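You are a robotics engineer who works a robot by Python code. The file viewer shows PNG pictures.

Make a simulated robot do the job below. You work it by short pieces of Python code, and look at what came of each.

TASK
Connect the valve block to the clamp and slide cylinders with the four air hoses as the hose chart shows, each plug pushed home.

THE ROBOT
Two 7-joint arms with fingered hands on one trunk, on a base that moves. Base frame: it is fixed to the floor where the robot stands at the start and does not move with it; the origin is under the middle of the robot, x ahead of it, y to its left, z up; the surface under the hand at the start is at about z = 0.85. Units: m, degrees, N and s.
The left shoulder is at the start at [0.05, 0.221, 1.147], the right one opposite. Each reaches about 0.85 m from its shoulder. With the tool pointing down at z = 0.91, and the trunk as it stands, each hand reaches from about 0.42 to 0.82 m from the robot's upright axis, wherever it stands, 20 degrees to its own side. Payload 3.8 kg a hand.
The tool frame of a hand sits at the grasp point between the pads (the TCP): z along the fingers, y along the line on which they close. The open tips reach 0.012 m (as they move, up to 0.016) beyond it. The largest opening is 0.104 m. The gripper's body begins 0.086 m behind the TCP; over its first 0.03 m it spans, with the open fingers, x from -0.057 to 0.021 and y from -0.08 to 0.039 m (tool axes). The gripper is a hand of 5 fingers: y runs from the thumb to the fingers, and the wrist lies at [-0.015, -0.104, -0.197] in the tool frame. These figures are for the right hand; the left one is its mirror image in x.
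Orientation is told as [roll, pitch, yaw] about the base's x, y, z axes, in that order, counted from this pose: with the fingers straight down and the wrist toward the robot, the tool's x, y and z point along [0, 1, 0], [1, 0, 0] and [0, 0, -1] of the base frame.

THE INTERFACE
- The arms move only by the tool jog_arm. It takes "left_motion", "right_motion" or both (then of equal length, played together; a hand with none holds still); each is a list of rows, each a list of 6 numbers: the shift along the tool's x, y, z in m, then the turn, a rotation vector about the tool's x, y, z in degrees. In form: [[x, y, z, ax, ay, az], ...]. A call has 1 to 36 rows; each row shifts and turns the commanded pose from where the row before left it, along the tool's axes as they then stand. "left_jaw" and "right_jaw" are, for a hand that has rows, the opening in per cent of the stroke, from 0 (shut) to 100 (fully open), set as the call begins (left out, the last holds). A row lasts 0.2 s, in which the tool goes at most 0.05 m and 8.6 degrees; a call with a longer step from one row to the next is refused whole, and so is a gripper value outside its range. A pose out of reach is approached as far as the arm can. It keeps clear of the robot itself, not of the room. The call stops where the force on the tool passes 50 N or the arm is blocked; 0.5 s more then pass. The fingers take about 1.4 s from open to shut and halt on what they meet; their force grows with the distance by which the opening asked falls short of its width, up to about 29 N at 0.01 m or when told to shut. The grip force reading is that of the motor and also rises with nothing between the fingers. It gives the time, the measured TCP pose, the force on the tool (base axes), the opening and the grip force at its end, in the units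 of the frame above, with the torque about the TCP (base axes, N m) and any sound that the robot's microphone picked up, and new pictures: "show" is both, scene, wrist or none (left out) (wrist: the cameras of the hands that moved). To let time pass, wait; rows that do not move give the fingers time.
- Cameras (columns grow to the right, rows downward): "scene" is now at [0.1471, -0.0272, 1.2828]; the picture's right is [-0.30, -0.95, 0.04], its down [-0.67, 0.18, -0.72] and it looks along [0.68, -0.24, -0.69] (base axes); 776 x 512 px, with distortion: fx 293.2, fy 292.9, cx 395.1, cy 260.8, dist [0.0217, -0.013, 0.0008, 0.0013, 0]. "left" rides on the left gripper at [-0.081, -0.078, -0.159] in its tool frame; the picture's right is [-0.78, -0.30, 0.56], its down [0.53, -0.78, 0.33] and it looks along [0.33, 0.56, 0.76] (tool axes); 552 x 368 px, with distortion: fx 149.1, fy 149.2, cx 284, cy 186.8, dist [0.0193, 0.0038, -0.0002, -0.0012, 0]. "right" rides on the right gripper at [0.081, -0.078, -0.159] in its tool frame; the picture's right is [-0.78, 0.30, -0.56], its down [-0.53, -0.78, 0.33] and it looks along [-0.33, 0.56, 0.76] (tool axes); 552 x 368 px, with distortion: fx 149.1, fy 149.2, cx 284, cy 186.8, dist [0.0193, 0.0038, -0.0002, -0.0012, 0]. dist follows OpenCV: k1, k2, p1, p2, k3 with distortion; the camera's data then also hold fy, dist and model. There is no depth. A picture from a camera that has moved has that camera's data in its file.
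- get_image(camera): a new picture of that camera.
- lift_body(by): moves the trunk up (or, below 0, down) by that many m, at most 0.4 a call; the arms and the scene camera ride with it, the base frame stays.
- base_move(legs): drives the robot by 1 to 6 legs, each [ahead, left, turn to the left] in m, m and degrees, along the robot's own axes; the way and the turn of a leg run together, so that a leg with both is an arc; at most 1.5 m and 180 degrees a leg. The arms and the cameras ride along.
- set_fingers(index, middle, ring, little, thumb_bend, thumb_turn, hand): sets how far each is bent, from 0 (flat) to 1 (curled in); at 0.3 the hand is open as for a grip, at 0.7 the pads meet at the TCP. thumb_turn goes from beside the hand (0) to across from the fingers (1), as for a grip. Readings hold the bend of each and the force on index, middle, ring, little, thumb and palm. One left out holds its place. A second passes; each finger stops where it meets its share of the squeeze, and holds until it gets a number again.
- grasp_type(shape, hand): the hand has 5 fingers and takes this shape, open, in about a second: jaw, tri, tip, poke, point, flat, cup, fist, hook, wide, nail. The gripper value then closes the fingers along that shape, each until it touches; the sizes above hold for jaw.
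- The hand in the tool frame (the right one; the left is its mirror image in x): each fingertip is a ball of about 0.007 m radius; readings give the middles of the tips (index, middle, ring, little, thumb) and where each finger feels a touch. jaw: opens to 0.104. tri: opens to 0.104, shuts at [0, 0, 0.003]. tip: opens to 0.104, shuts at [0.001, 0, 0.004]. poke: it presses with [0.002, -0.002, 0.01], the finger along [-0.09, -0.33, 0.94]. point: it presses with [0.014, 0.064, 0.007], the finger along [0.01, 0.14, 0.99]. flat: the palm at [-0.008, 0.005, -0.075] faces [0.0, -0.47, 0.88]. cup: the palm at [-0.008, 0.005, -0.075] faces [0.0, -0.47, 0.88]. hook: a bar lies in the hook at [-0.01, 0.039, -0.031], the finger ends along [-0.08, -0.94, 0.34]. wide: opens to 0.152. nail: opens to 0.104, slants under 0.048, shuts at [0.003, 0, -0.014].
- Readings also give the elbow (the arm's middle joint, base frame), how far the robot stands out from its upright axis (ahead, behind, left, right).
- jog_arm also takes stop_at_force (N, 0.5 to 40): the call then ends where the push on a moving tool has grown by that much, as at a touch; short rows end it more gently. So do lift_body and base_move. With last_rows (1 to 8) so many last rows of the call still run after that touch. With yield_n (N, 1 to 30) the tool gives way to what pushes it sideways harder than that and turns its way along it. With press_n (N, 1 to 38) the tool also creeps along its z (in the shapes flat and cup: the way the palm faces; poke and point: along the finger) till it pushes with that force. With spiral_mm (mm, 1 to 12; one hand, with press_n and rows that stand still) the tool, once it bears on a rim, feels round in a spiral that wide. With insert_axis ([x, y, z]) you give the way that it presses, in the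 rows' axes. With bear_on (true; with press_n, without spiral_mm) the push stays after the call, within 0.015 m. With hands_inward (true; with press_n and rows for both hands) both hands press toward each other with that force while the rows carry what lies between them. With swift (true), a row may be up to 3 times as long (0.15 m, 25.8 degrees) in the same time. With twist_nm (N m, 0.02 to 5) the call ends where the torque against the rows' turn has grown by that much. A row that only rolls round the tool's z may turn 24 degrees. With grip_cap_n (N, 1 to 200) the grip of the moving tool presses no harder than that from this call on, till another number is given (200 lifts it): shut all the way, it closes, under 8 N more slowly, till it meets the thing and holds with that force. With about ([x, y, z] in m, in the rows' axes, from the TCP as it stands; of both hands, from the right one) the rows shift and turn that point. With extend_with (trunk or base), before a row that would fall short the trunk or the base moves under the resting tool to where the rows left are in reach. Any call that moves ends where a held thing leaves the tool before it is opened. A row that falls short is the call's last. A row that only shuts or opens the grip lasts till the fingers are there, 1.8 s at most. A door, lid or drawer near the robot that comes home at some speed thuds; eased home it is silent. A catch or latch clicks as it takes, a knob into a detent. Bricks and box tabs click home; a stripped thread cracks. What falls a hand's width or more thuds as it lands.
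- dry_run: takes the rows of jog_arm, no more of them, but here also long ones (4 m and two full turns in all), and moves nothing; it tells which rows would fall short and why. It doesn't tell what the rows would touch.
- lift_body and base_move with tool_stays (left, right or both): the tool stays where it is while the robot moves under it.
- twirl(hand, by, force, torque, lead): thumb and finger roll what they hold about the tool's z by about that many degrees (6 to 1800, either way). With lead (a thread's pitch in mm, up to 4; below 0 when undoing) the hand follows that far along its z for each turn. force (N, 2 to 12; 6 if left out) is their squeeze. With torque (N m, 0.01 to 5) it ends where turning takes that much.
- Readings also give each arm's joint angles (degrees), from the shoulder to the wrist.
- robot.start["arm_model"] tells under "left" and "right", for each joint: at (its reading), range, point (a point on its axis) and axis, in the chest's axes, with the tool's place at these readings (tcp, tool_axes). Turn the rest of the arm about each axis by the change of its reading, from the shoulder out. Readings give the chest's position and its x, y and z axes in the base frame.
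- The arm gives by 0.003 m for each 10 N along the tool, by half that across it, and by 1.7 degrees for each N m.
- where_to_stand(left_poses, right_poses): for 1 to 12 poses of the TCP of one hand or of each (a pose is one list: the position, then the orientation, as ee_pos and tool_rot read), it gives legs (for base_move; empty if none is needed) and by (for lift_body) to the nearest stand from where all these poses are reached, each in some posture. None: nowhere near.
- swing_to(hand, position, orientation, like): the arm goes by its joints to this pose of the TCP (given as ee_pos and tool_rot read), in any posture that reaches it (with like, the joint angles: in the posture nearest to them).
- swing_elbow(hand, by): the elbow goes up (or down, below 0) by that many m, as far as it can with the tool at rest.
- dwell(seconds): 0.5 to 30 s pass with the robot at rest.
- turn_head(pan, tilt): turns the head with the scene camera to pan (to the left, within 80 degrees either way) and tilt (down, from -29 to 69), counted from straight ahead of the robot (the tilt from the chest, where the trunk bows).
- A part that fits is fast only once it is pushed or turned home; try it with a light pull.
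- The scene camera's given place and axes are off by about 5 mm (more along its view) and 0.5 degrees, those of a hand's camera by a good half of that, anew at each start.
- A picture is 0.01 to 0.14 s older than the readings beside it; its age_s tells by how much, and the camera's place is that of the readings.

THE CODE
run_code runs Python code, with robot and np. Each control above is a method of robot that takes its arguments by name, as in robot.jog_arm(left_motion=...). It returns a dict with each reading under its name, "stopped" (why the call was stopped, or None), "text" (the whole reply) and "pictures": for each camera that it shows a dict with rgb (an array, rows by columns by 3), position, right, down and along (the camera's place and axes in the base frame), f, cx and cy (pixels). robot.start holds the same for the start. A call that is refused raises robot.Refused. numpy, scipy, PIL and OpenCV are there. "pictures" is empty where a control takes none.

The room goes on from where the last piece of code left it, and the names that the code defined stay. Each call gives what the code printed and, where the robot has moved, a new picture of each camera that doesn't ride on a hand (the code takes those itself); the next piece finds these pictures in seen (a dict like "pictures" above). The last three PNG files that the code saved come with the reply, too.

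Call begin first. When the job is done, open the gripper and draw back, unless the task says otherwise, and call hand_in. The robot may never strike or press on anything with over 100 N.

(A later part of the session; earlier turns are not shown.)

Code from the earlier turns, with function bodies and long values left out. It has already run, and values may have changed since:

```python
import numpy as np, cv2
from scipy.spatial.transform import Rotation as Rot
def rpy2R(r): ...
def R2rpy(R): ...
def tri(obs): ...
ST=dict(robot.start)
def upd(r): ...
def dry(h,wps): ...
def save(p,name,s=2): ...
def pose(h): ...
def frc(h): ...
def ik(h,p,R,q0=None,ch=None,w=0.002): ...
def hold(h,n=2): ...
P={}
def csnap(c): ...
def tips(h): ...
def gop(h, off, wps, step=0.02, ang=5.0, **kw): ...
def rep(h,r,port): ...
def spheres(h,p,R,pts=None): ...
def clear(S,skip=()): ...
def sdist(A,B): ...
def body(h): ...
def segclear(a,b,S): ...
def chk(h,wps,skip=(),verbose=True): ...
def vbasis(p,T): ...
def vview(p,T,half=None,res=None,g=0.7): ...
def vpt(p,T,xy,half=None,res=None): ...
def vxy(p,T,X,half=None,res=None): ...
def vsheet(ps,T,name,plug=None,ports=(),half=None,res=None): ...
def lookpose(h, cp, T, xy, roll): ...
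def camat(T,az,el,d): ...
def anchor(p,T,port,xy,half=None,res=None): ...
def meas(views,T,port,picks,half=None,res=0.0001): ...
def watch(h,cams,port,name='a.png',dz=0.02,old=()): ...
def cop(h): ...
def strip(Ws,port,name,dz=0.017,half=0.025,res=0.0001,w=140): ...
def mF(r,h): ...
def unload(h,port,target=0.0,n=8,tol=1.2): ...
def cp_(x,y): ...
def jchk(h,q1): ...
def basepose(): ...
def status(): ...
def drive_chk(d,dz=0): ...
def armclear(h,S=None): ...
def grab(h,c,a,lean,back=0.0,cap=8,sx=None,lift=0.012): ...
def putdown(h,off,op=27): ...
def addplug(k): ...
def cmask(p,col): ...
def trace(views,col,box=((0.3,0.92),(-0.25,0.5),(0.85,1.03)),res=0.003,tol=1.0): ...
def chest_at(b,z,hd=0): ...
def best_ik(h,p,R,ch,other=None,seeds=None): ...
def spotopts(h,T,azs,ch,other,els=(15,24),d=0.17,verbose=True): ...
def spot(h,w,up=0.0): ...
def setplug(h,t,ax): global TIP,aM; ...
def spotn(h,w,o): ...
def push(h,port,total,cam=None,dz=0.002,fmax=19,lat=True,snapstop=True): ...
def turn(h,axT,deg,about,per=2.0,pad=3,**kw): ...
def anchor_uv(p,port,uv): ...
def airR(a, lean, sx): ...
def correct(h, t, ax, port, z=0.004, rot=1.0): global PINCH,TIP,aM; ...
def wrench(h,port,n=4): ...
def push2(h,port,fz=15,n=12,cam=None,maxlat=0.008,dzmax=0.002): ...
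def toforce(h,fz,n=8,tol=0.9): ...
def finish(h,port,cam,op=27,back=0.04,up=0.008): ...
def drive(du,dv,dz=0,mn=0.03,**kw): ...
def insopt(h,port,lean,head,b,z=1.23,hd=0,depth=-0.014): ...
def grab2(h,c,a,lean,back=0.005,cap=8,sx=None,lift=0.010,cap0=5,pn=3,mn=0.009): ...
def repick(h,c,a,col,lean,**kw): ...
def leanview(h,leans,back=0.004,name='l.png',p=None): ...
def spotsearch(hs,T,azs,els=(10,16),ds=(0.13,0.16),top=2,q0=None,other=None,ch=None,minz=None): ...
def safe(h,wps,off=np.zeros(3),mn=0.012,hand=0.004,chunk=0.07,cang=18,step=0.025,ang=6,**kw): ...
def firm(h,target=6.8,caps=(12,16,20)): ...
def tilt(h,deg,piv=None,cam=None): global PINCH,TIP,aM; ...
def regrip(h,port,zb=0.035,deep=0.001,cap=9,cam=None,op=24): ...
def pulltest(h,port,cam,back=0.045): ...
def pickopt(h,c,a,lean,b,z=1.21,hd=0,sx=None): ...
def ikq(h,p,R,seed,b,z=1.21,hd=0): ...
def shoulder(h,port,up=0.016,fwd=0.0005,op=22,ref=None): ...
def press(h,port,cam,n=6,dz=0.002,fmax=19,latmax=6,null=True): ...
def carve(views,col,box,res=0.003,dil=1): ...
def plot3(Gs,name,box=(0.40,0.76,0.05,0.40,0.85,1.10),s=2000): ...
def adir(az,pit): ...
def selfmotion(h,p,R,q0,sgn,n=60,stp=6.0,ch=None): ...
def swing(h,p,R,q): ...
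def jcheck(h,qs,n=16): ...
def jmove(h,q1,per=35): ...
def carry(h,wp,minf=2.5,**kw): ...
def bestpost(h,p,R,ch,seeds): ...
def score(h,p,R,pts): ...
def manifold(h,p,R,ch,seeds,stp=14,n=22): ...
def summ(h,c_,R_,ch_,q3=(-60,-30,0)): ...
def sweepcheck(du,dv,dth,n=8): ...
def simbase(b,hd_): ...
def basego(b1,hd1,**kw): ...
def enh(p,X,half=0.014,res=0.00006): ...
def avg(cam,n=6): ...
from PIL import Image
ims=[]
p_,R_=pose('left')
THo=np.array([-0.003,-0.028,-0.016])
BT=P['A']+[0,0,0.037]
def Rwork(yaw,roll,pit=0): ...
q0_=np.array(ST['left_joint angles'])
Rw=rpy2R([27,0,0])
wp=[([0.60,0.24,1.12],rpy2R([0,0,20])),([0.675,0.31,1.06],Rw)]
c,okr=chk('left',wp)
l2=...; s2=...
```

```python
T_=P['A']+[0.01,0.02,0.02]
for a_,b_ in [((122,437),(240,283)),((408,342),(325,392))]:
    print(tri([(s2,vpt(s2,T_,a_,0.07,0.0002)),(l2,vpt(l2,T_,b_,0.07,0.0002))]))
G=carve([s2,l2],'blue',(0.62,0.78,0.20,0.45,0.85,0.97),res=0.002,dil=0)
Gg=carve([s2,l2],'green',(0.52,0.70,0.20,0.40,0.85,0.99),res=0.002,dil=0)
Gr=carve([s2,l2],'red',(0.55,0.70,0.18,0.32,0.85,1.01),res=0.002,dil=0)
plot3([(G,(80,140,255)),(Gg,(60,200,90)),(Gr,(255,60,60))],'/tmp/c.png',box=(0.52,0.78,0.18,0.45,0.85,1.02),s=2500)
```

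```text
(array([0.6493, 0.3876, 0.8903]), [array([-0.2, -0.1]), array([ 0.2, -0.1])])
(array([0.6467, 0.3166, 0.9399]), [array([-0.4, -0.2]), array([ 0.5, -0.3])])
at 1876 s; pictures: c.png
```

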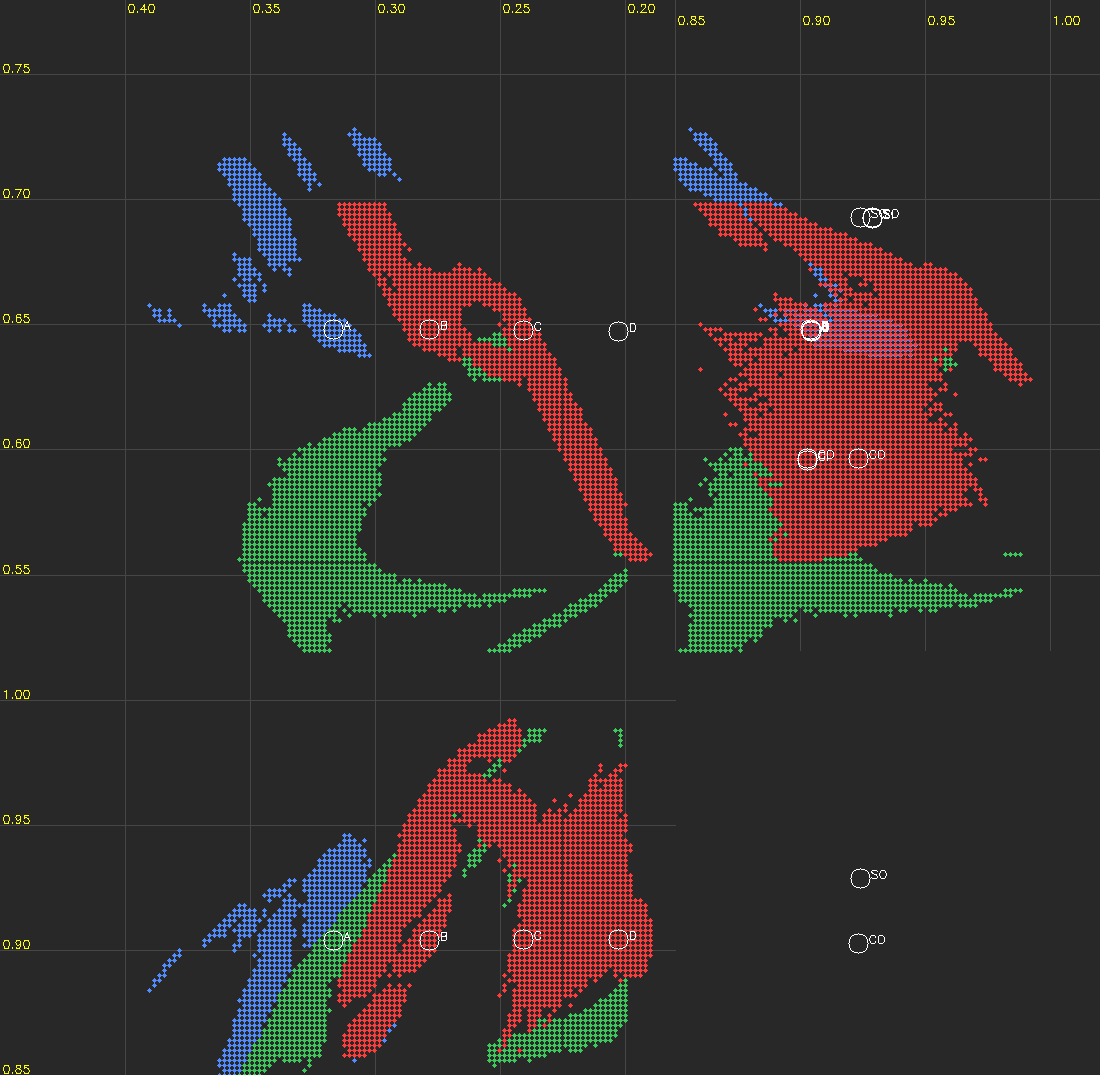

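```python
Rw=rpy2R([27,0,0])
for sg in (1,-1):
    Rt=Rw@Rot.from_rotvec([np.radians(10*sg),0,0]).as_matrix()
    if Rt[2,1]>0: Rk=Rt
print(np.round(Rk,2),R2rpy(Rk))
BT=np.array([0.648,0.3166,0.940])
def TH(du,dv,z): return np.array([BT[0]+du,BT[1]+dv,z])
path=[TH(-0.026,0.040,0.99),TH(-0.026,0.040,0.93),TH(-0.026,0.040,0.899),TH(0.002,0.040,0.899),TH(0.002,0.036,0.925),TH(0.002,0.026,0.945),TH(0.002,0.012,0.957),TH(0.002,0,0.958)]
q=np.array(ST['left_joint angles'])
for X in path:
    pw=X-Rk@THo; q,e1,e2,pts=ik('left',pw,Rk,q); S=spheres('left',pw,Rk,pts); print(np.round(X,3),list(clear(S).items())[:4],round(e1,4),round(sdist(S,body('right')),3))
print(dry('left',[(X-Rk@THo,Rk) for X in path])[:200])
print(safe('left',[(path[0],Rk)],off=THo,mn=0.01))
hold('left'); l3=csnap('left'); save(l3,'/tmp/b.png',2)
```

```text
[[ 0.    0.98  0.17]
 [ 0.89 -0.08  0.45]
 [ 0.45  0.15 -0.88]] [27.3564 -8.9007 -4.5768]
[0.622 0.357 0.99 ] [('chart', (0.019, 13)), ('plugA', (0.043, 0)), ('archR2', (0.058, 9)), ('archY2', (0.071, 15))] 0.0 0.224
[0.622 0.357 0.93 ] [('valve', (0.018, 0)), ('chart', (0.021, 13)), ('plugA', (0.023, 1)), ('archR2', (0.024, 12))] 0.0 0.26
[0.622 0.357 0.899] [('plugA', (0.002, 11)), ('valve', (0.004, 1)), ('archR2', (0.012, 12)), ('plate', (0.025, 0))] 0.0 0.276
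[0.65  0.357 0.899] [('plugA', (0.001, 10)), ('valve', (0.006, 3)), ('archR2', (0.007, 12)), ('archG', (0.024, 15))] 0.0 0.274
[0.65  0.353 0.925] [('plugA', (0.008, 9)), ('valve', (0.013, 3)), ('archR2', (0.015, 12)), ('chart', (0.029, 14))] 0.0 0.258
[0.65  0.343 0.945] [('plugA', (0.009, 2)), ('archR2', (0.022, 10)), ('valve', (0.028, 0)), ('archY2', (0.038, 15))] 0.0 0.239
[0.65  0.329 0.957] [('plugA', (0.004, 3)), ('archR2', (0.016, 9)), ('plugB', (0.035, 3)), ('archY2', (0.038, 15))] 0.0 0.22
[0.65  0.317 0.958] [('plugA', (0.004, 3)), ('archR2', (0.004, 9)), ('plugB', (0.024, 3)), ('archB', (0.031, 11))] 0.0 0.211
every row is in reach
left fingertips at the last pose, as now bent (base frame): [[0.761, -0.082, 0.964], [0.734, -0.07, 0.996], [0.736, -0.058, 1.01], [0.738, -0.051, 1.02], [0.728, -0.059, 0.959]]
left p [0.6227 0.357  0.9928] [27.4 -8.7 -4.7] q [45.3, 39.8, -23.4, 86.0, 15.5, -70.4, 5.6] clr (0.019, 'chart', 13) 0.222 ff [0.0, 0.0, 0.1, 0.0, 0.0, 0.0]
True
at 1878 s; pictures: scene, b.png
```

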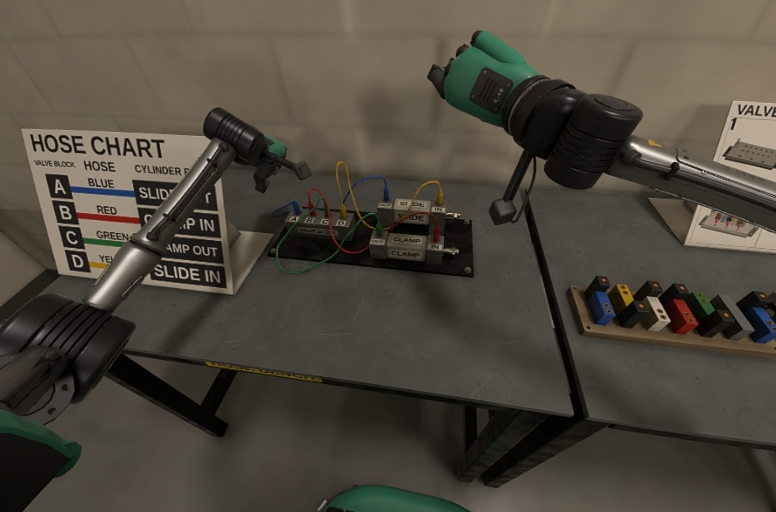

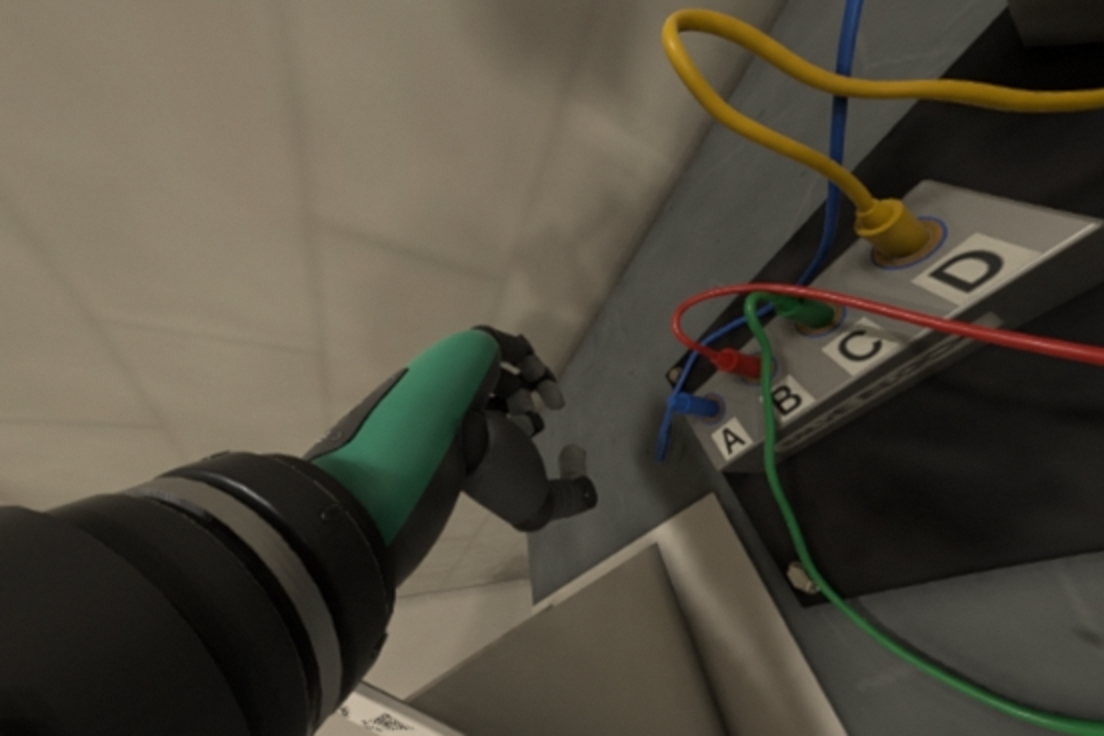

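```python
Vs=[]
def stepT(X,f=3,step=0.006,show=True):
    r=gop('left',THo,[(X,Rk)],step=step,quiet=True,stop_at_force=f)
    hold('left',1); p,R=pose('left'); print(np.round(p+R@THo,4),r['stopped'],np.round(frc('left'),1),ST['left_finger forces'],armclear('left'))
    Vs.append(csnap('left')); return not r['stopped']
def showV(ps,name,box=(250,165,350,265),s=5,n=3):
    ims=[(255*(cv2.resize(p['rgb'][box[1]:box[3],box[0]:box[2]],None,fx=s,fy=s,interpolation=cv2.INTER_CUBIC)/255.)**0.6).astype(np.uint8) for p in ps]
    n=min(n,len(ims))
    while len(ims)%n: ims.append(ims[0]*0)
    Image.fromarray(np.vstack([np.hstack(ims[i:i+n]) for i in range(0,len(ims),n)])).save(name)
ok=stepT(TH(-0.026,0.042,0.945)) and stepT(TH(-0.026,0.042,0.918))
showV(Vs,'/tmp/a.png',s=7)
s3=csnap('scene'); Image.fromarray(enh(s3,BT+[0,0.02,0],half=0.08,res=0.00025)).save('/tmp/d.png')
```

```text
[0.6234 0.3589 0.9444] None [ 0.   0.6 -0.2] [0.0, 0.0, 0.0, 0.0, 0.0, 0.0] (0.017, 'chart', 13)
[0.6208 0.3566 0.9166] None [-0.  -0.7 -0.7] [0.0, 0.0, 0.0, 0.1, 0.0, 0.0] (0.017, 'archR2', 12)
at 1883 s; pictures: scene, a.png, d.png
```

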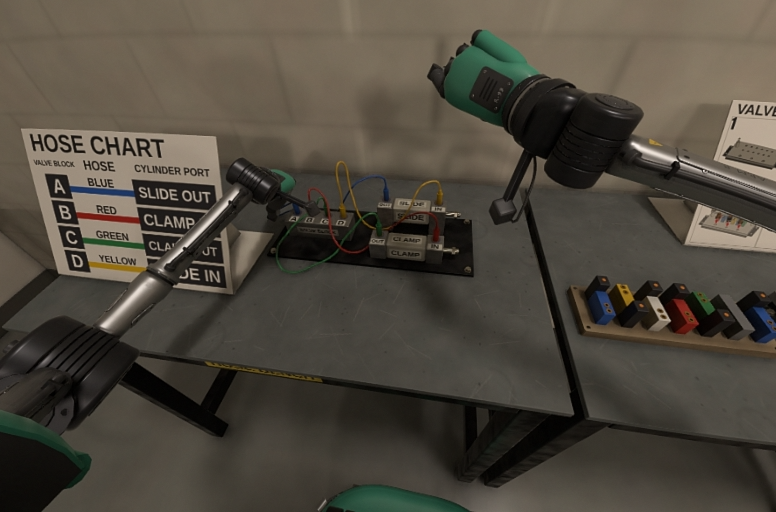

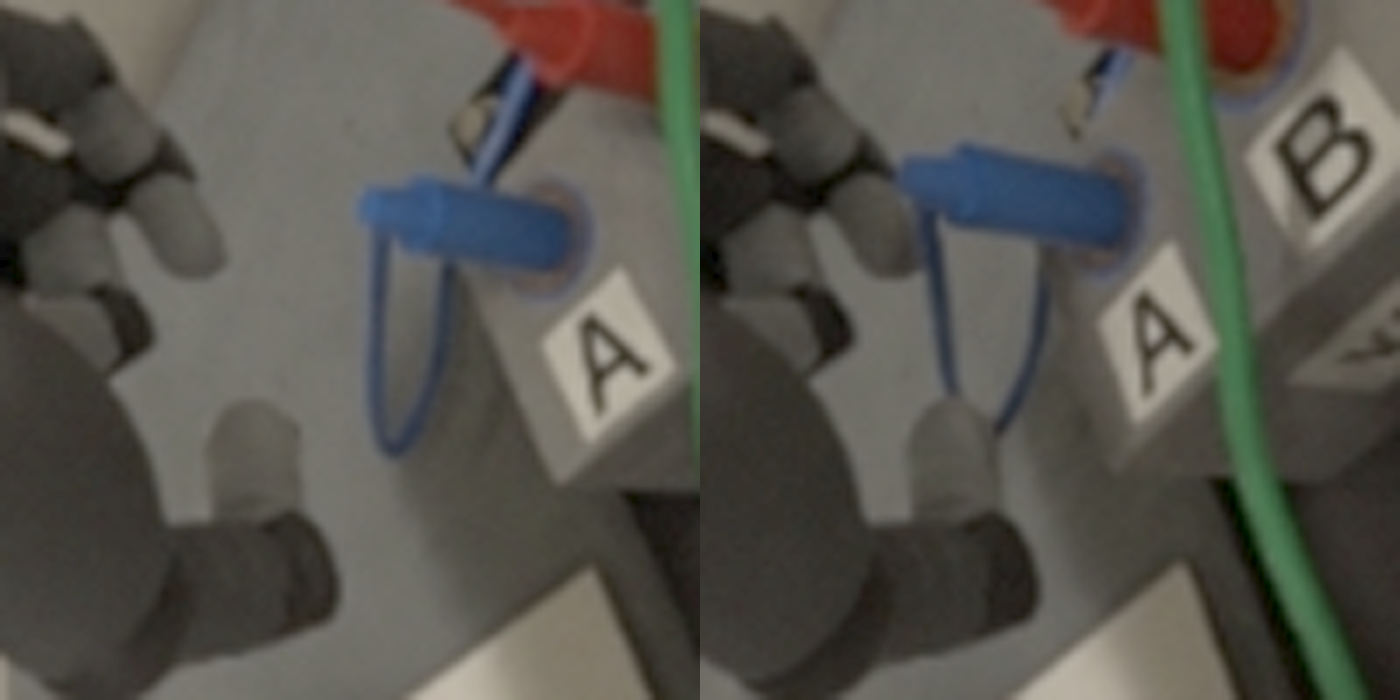

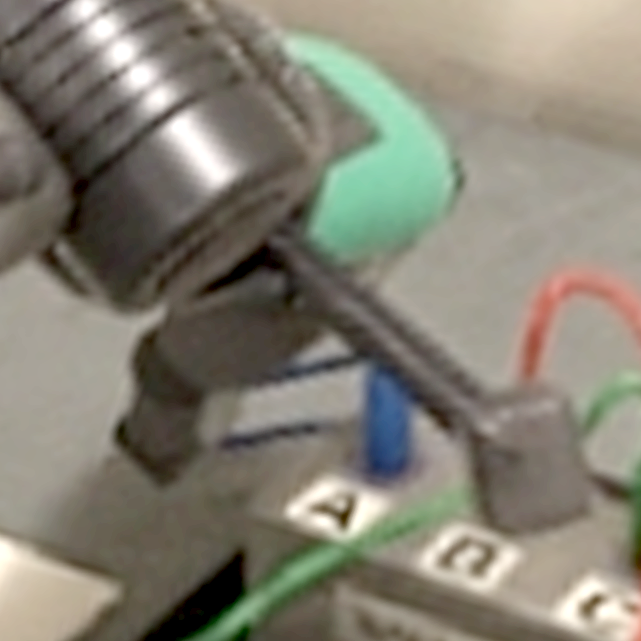

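```python
ok=stepT(TH(-0.026,0.043,0.900),step=0.004)
ok=ok and stepT(TH(-0.012,0.043,0.899),step=0.004)
ok=ok and stepT(TH(0.002,0.043,0.899),step=0.004)
showV(Vs[-3:],'/tmp/a.png',s=5)
print(tips('left')[[0,4]])
```

```text
[0.6218 0.36   0.9008] None [-0.1 -0.2  0.5] [0.0, 0.1, 0.0, 0.0, 0.1, 0.1] (0.005, 'plugA', 11)
[0.6369 0.3592 0.8986] None [0.2 0.3 0.6] [0.0, 0.0, 0.0, 0.0, 0.0, 0.1] (0.003, 'plugA', 11)
[0.6491 0.3605 0.8998] None [ 0.4 -0.   0.6] [0.0, 0.1, 0.0, 0.0, 0.0, 0.1] (0.007, 'plugA', 11)
[[0.6964 0.3571 0.9054]
 [0.6553 0.3611 0.9003]]
at 1888 s; pictures: scene, a.png
```

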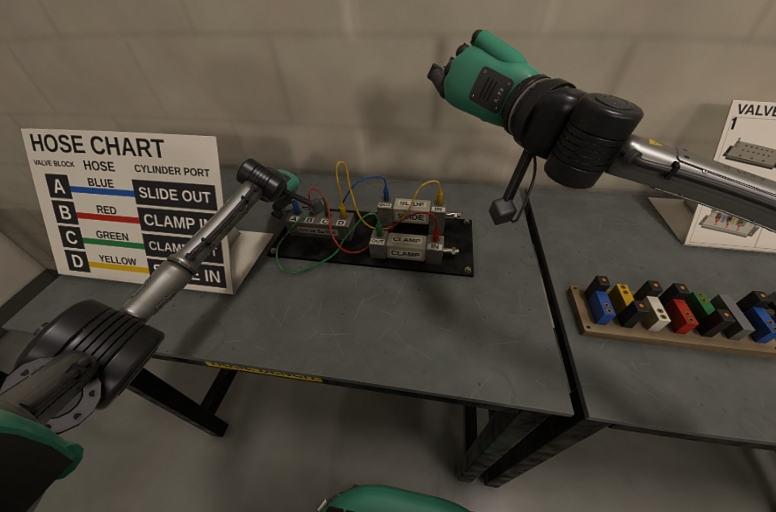

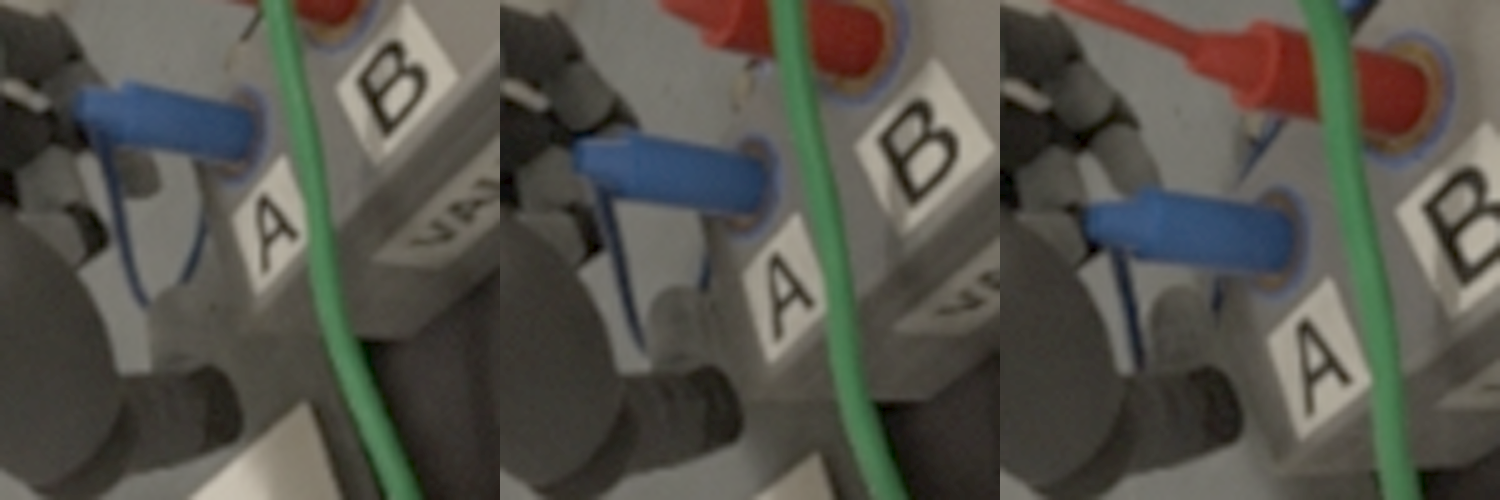

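```python
ok=stepT(TH(0.003,0.040,0.920),step=0.004)
ok=ok and stepT(TH(0.003,0.034,0.938),step=0.004)
ok=ok and stepT(TH(0.003,0.024,0.952),step=0.004)
showV(Vs[-3:],'/tmp/a.png',s=5)
s3=csnap('scene'); Image.fromarray(enh(s3,BT+[0,0.02,0],half=0.08,res=0.00025)).save('/tmp/d.png')
```

```text
[0.6515 0.3564 0.9201] None [ 0.3  0.6 -0.4] [0.0, 0.0, 0.0, 0.0, 0.0, 0.0] (0.015, 'archR2', 12)
[0.6501 0.3511 0.9372] None [ 0.1 -0.1  0.5] [0.0, 0.0, 0.0, 0.0, 0.0, 0.0] (0.022, 'archR2', 12)
[0.6516 0.3423 0.9535] None [-0.4  1.3  0.2] [0.0, 0.1, 0.0, 0.0, 0.0, 0.0] (0.031, 'archR2', 12)
at 1893 s; pictures: scene, a.png, d.png
```

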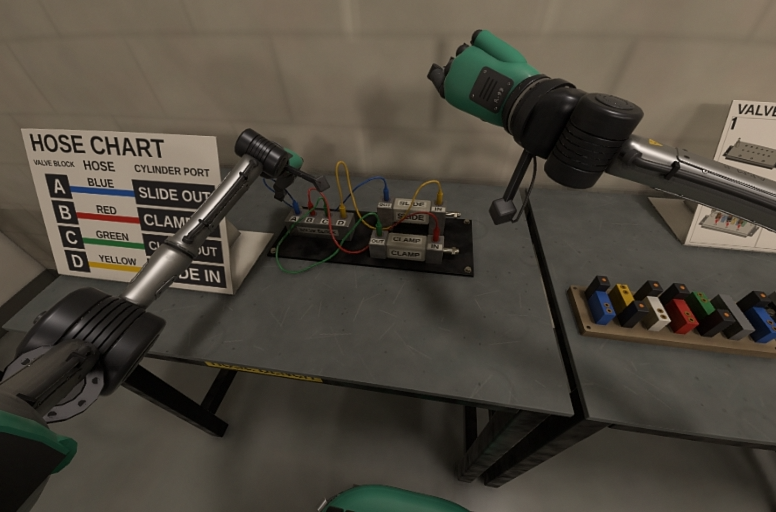

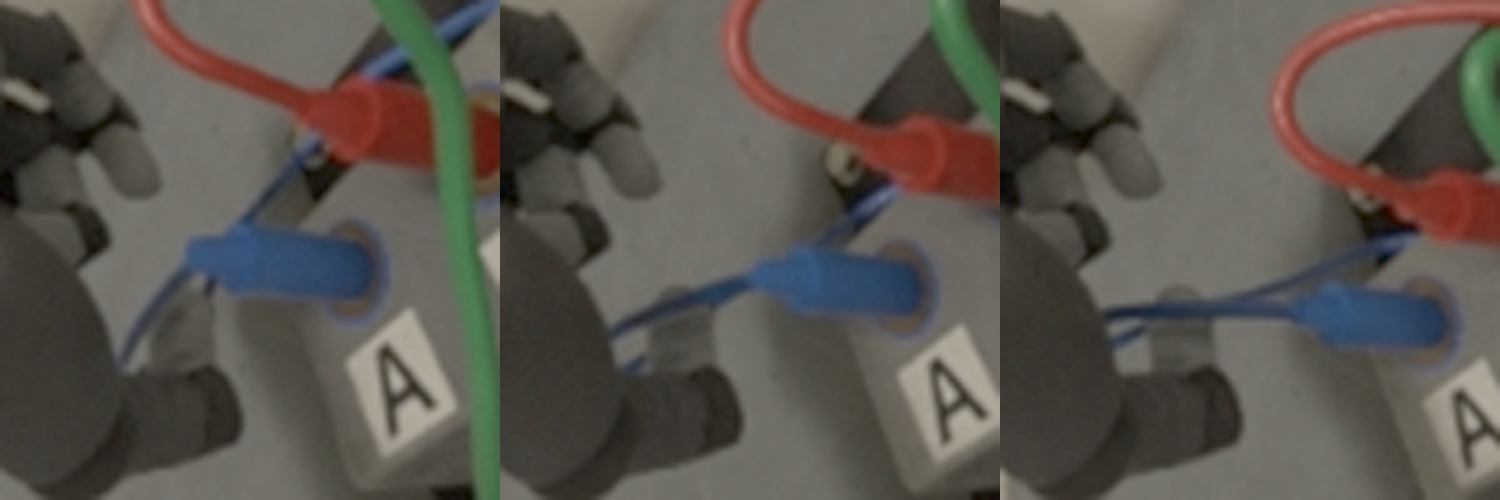

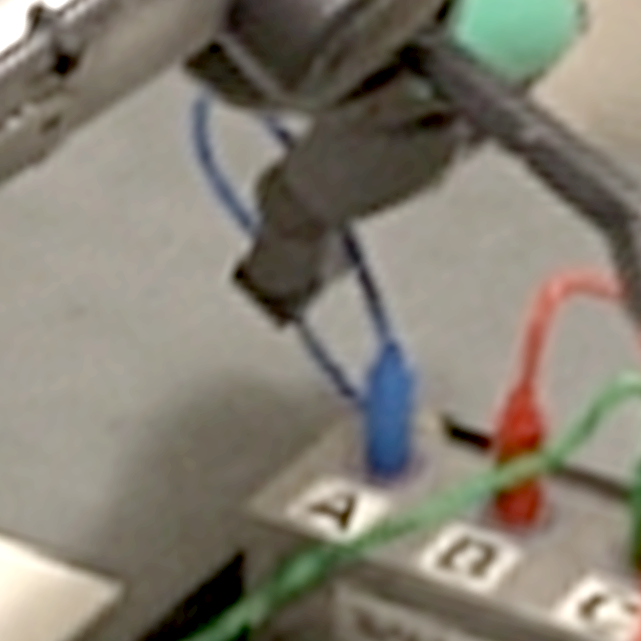

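```python
ok=stepT(TH(0.006,0.016,0.957),step=0.003)
ok=ok and stepT(TH(0.006,0.009,0.958),step=0.003)
ok=ok and stepT(TH(0.006,0.003,0.958),step=0.003)
showV(Vs[-3:],'/tmp/a.png',s=5)
s3=csnap('scene'); Image.fromarray(enh(s3,BT+[0,0.02,0.02],half=0.08,res=0.00025)).save('/tmp/d.png')
```

```text
[0.6536 0.333  0.9565] None [ 0.3  0.2 -0.8] [0.1, 0.1, 0.0, 0.0, 0.0, 0.0] (0.028, 'archR2', 11)
[0.6552 0.3238 0.958 ] None [-0.1  0.   0.7] [0.0, 0.1, 0.0, 0.0, 0.1, 0.0] (0.026, 'archR2', 11)
[0.6544 0.3194 0.9574] None [ 0.2 -0.7  1.6] [0.0, 0.1, 0.0, 0.0, 0.0, 0.0] (0.024, 'archR2', 11)
at 1897 s; pictures: scene, a.png, d.png
```

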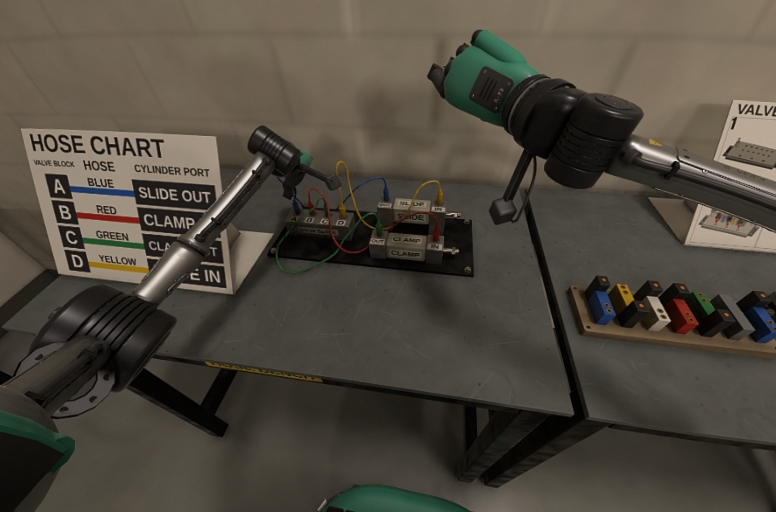

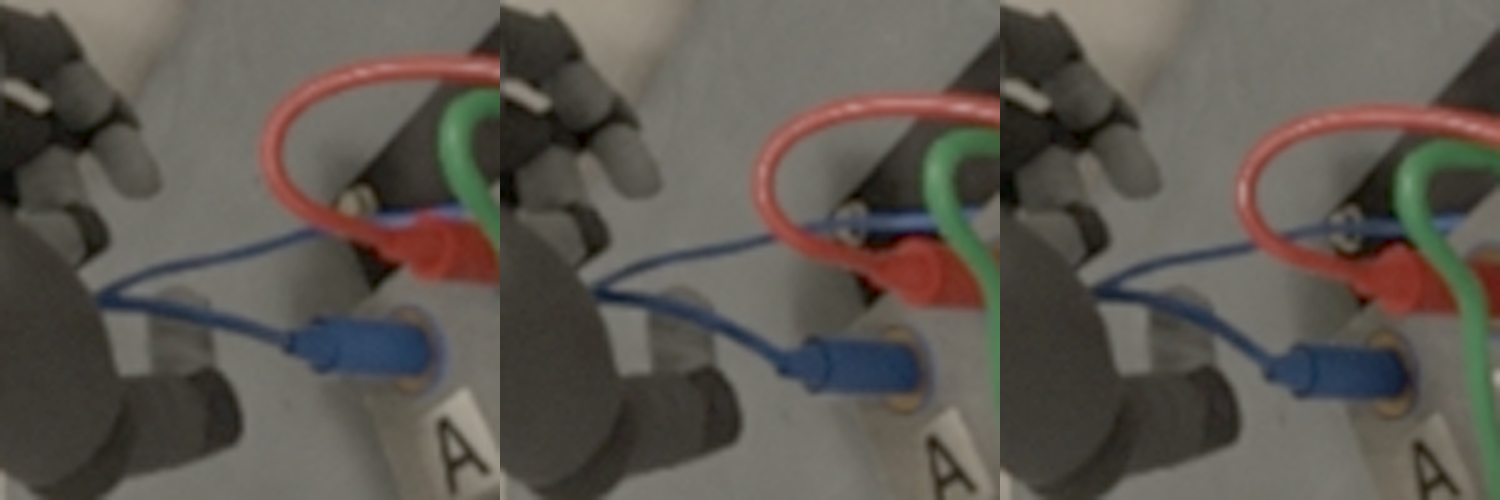

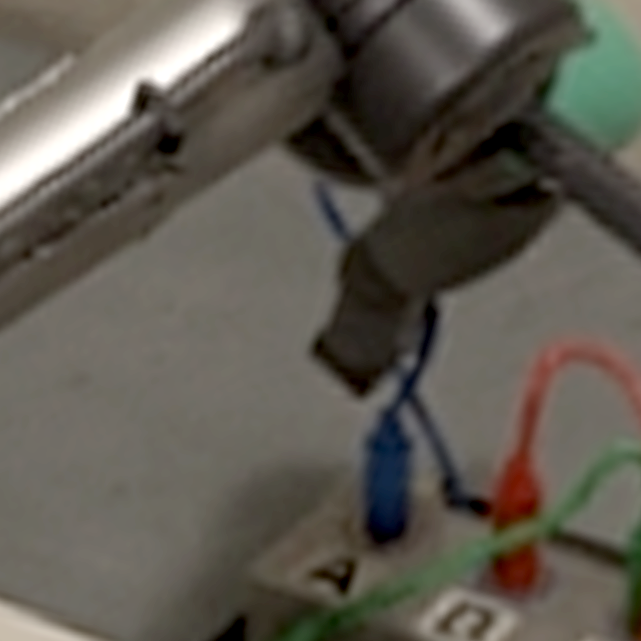

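```python
upd(robot.dwell(seconds=25)); Vs.append(csnap('left'))
ok=stepT(TH(0.006,0.016,0.957),step=0.003)
ok=ok and stepT(TH(0.005,0.028,0.950),step=0.003)
showV(Vs[-3:],'/tmp/a.png',s=5)
s3=csnap('scene'); Image.fromarray(enh(s3,BT+[0,0.02,0.02],half=0.08,res=0.00025)).save('/tmp/d.png')
```

```text
[0.6525 0.333  0.9587] None [-0.5 -0.6  0.2] [0.1, 0.0, 0.0, 0.1, 0.1, 0.1] (0.03, 'archR2', 11)
[0.6526 0.3447 0.9497] None [-0.5  0.1 -0.6] [0.1, 0.0, 0.0, 0.0, 0.0, 0.0] (0.029, 'archR2', 12)
at 1926 s; pictures: scene, a.png, d.png
```

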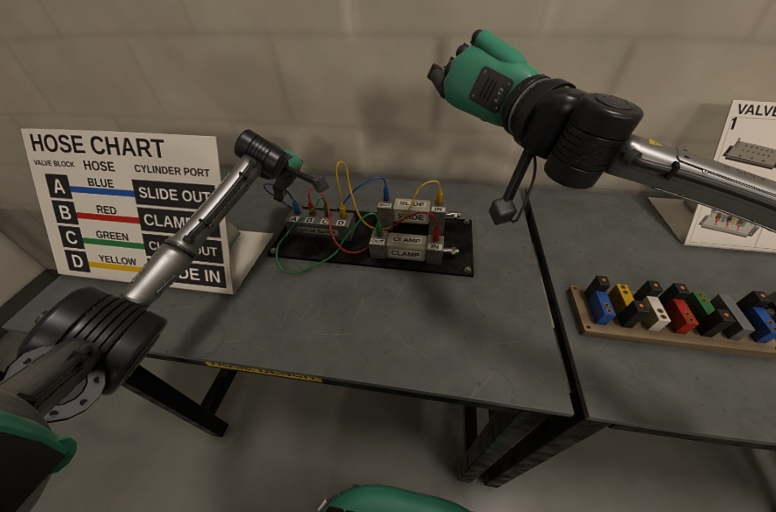

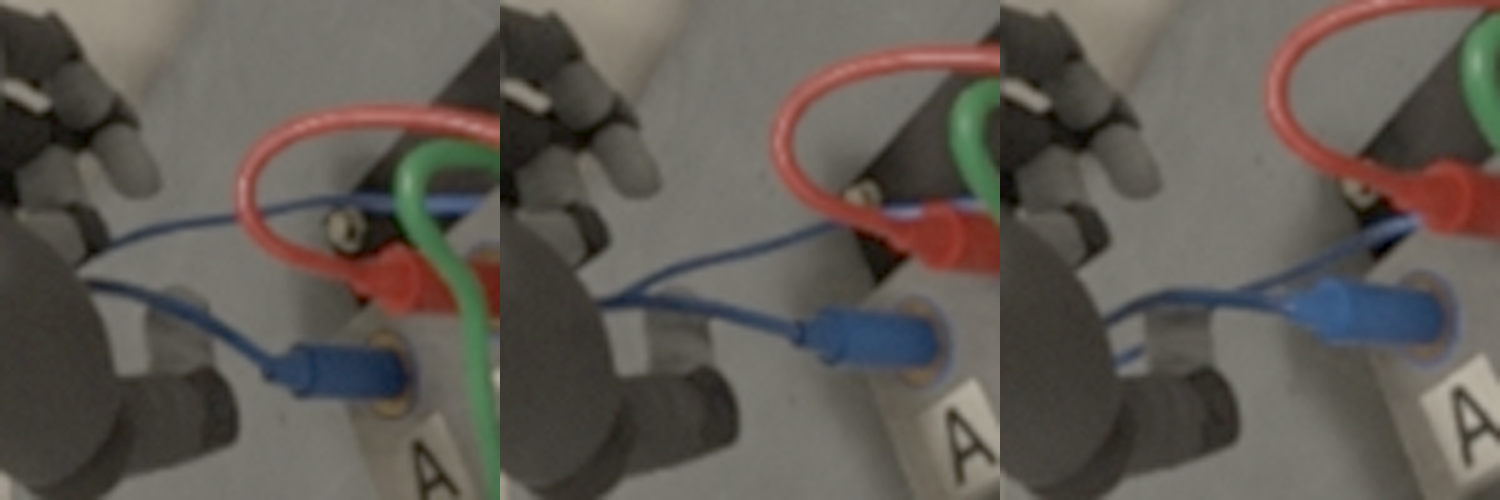

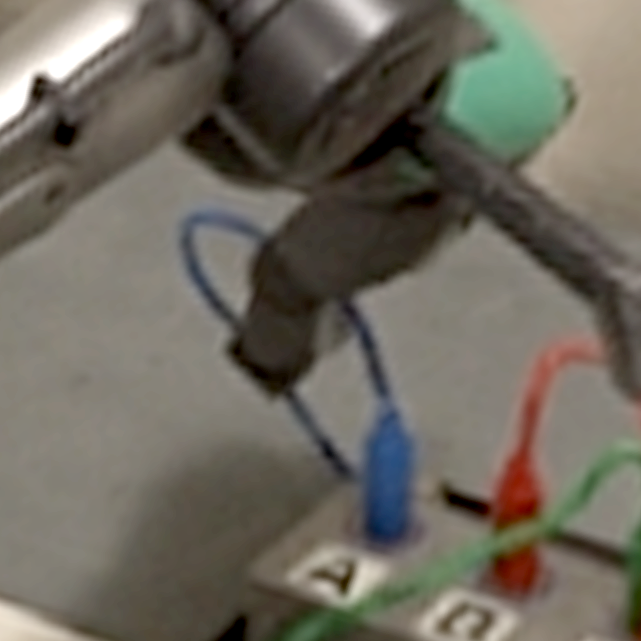

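```python
ok=stepT(TH(0.005,0.036,0.937),step=0.003)
ok=ok and stepT(TH(0.005,0.042,0.920),step=0.003)
upd(robot.dwell(seconds=8)); Vs.append(csnap('left'))
showV(Vs[-3:],'/tmp/a.png',s=5)
s3=csnap('scene'); Image.fromarray(enh(s3,BT+[0,0.02,0.02],half=0.08,res=0.00025)).save('/tmp/d.png')
```

```text
[0.6527 0.3512 0.9362] None [ 0.7 -0.4 -0.4] [0.1, 0.1, 0.0, 0.1, 0.0, 0.0] (0.021, 'archR2', 12)
[0.6539 0.3591 0.9205] None [ 0.2 -0.3 -0.2] [0.0, 0.0, 0.1, 0.0, 0.0, 0.1] (0.018, 'archR2', 12)
at 1938 s; pictures: scene, a.png, d.png
```

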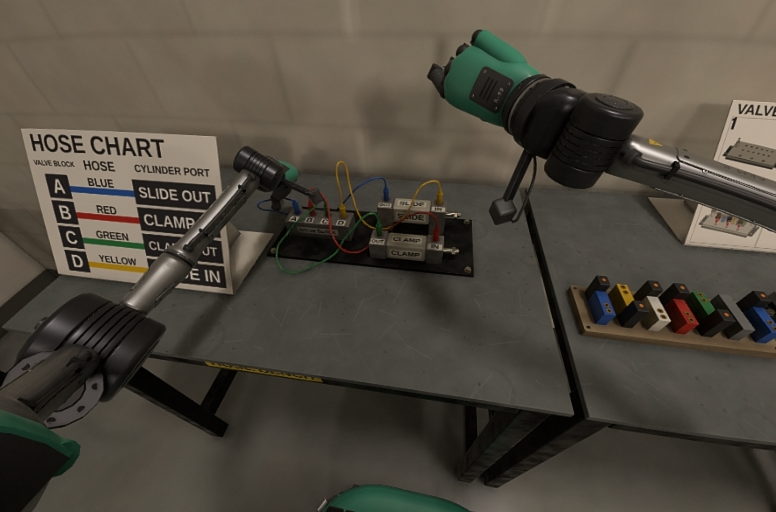

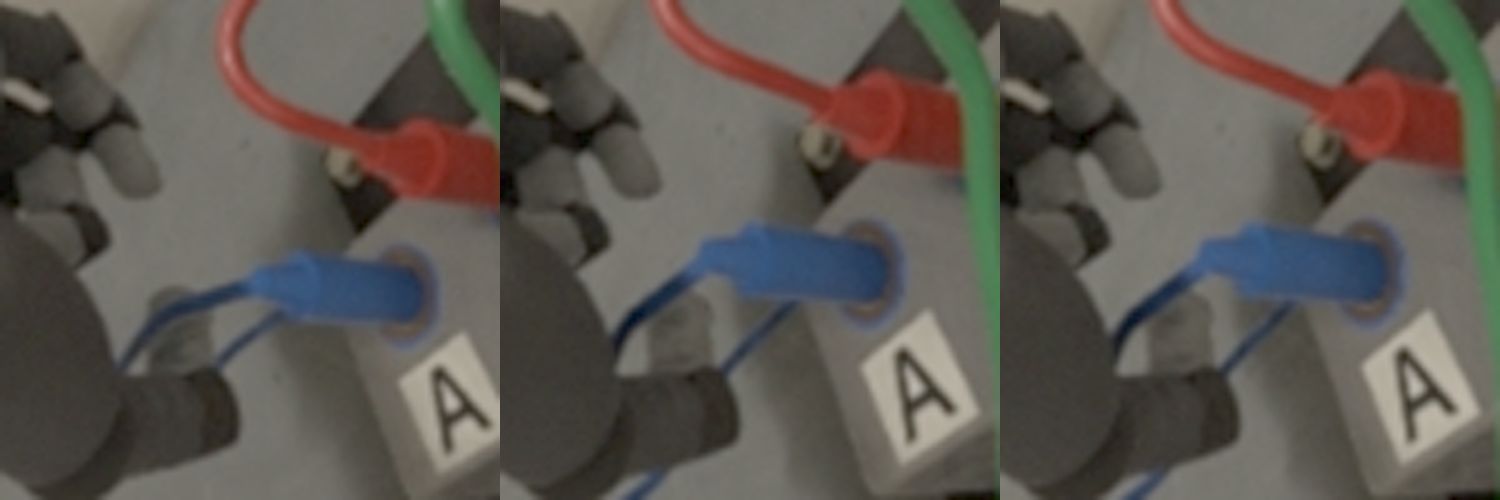

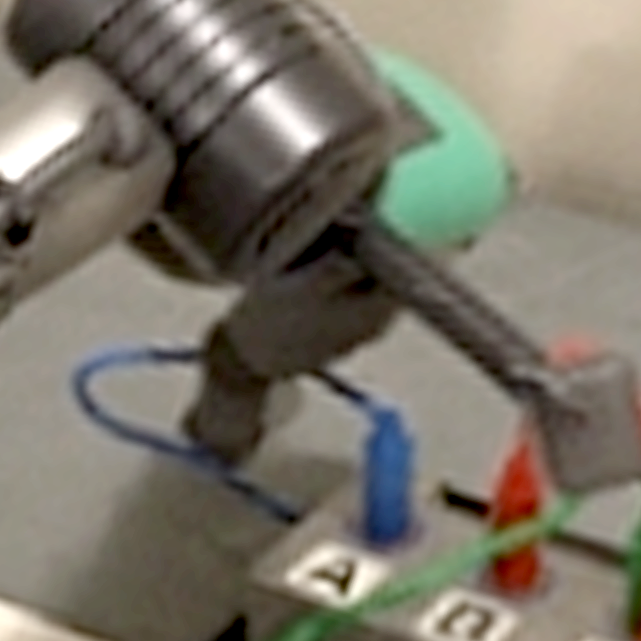

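```python
ok=True
for X in [TH(0.008,0.036,0.938),TH(0.008,0.024,0.952),TH(0.009,0.010,0.957),TH(0.009,0.001,0.957),TH(0.009,-0.005,0.957)]:
    ok=ok and stepT(X,step=0.003,f=2.5)
showV(Vs[-3:],'/tmp/a.png',s=5)
s3=csnap('scene'); Image.fromarray(enh(s3,BT+[0,0.02,0.02],half=0.08,res=0.00025)).save('/tmp/d.png')
```

```text
[0.6562 0.3528 0.9387] None [-0.1 -0.5 -0.6] [0.1, 0.0, 0.0, 0.0, 0.1, 0.0] (0.024, 'archR2', 12)
[0.6557 0.3419 0.952 ] None [ 1.  -0.6 -0.2] [0.0, 0.0, 0.1, 0.0, 0.0, 0.0] (0.029, 'archR2', 12)
[0.6569 0.3245 0.9558] None [0.3 0.2 0. ] [0.0, 0.0, 0.1, 0.0, 0.0, 0.0] (0.024, 'archR2', 11)
[0.6574 0.3193 0.9581] None [ 0.3 -0.1 -1. ] [0.0, 0.0, 0.0, 0.0, 0.1, 0.0] (0.025, 'archR2', 11)
[0.6568 0.3119 0.9562] None [ 0.   1.5 -0.3] [0.0, 0.0, 0.0, 0.0, 0.0, 0.1] (0.021, 'archR2', 11)
at 1947 s; pictures: scene, a.png, d.png
```

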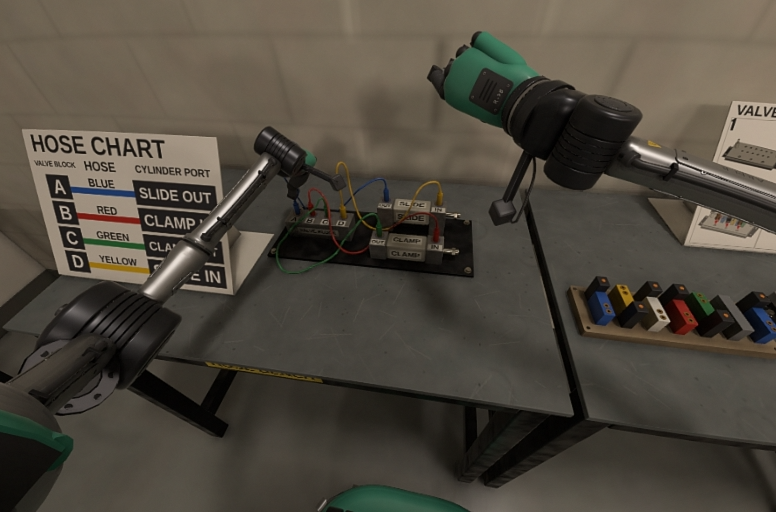

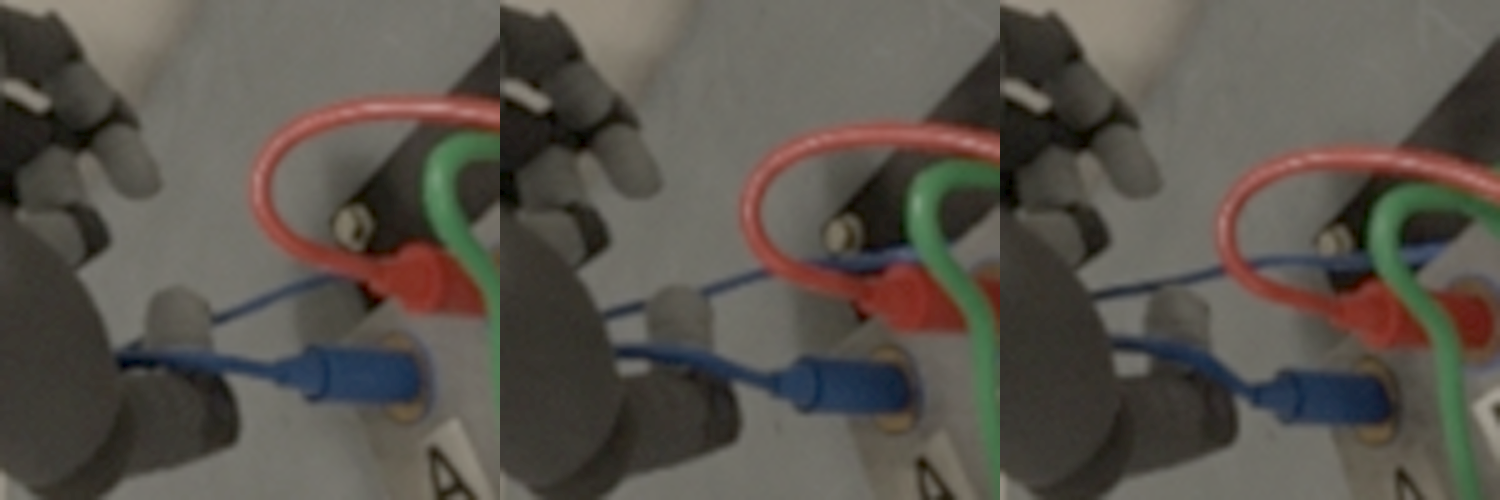

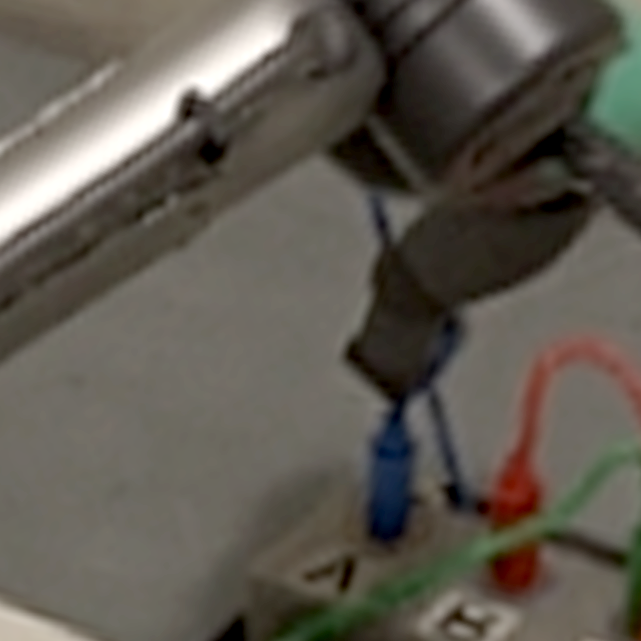

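```python
upd(robot.dwell(seconds=20)); Vs.append(csnap('left'))
ok=True
for X in [TH(0.008,0.012,0.957),TH(0.007,0.028,0.948),TH(0.005,0.038,0.930),TH(0.004,0.042,0.918)]:
    ok=ok and stepT(X,step=0.003,f=2.5)
upd(robot.dwell(seconds=5)); Vs.append(csnap('left'))
showV(Vs[-6:],'/tmp/a.png',s=5)
s3=csnap('scene'); Image.fromarray(enh(s3,BT+[0,0.02,0.02],half=0.08,res=0.00025)).save('/tmp/d.png')
```

```text
[0.6547 0.3282 0.957 ] None [ 0.3 -0.7  0.1] [0.0, 0.0, 0.1, 0.0, 0.0, 0.1] (0.026, 'archR2', 11)
[0.6568 0.3436 0.9468] None [-0.4  0.3 -0.5] [0.0, 0.0, 0.0, 0.0, 0.1, 0.1] (0.025, 'archR2', 12)
[0.6515 0.3534 0.9318] None [ 0.4 -0.   0. ] [0.0, 0.0, 0.1, 0.0, 0.0, 0.0] (0.02, 'archR2', 12)
[0.6526 0.3585 0.9171] None [-0.2 -0.7 -0.3] [0.0, 0.0, 0.0, 0.0, 0.0, 0.0] (0.015, 'archR2', 12)
at 1980 s; pictures: scene, a.png, d.png
```

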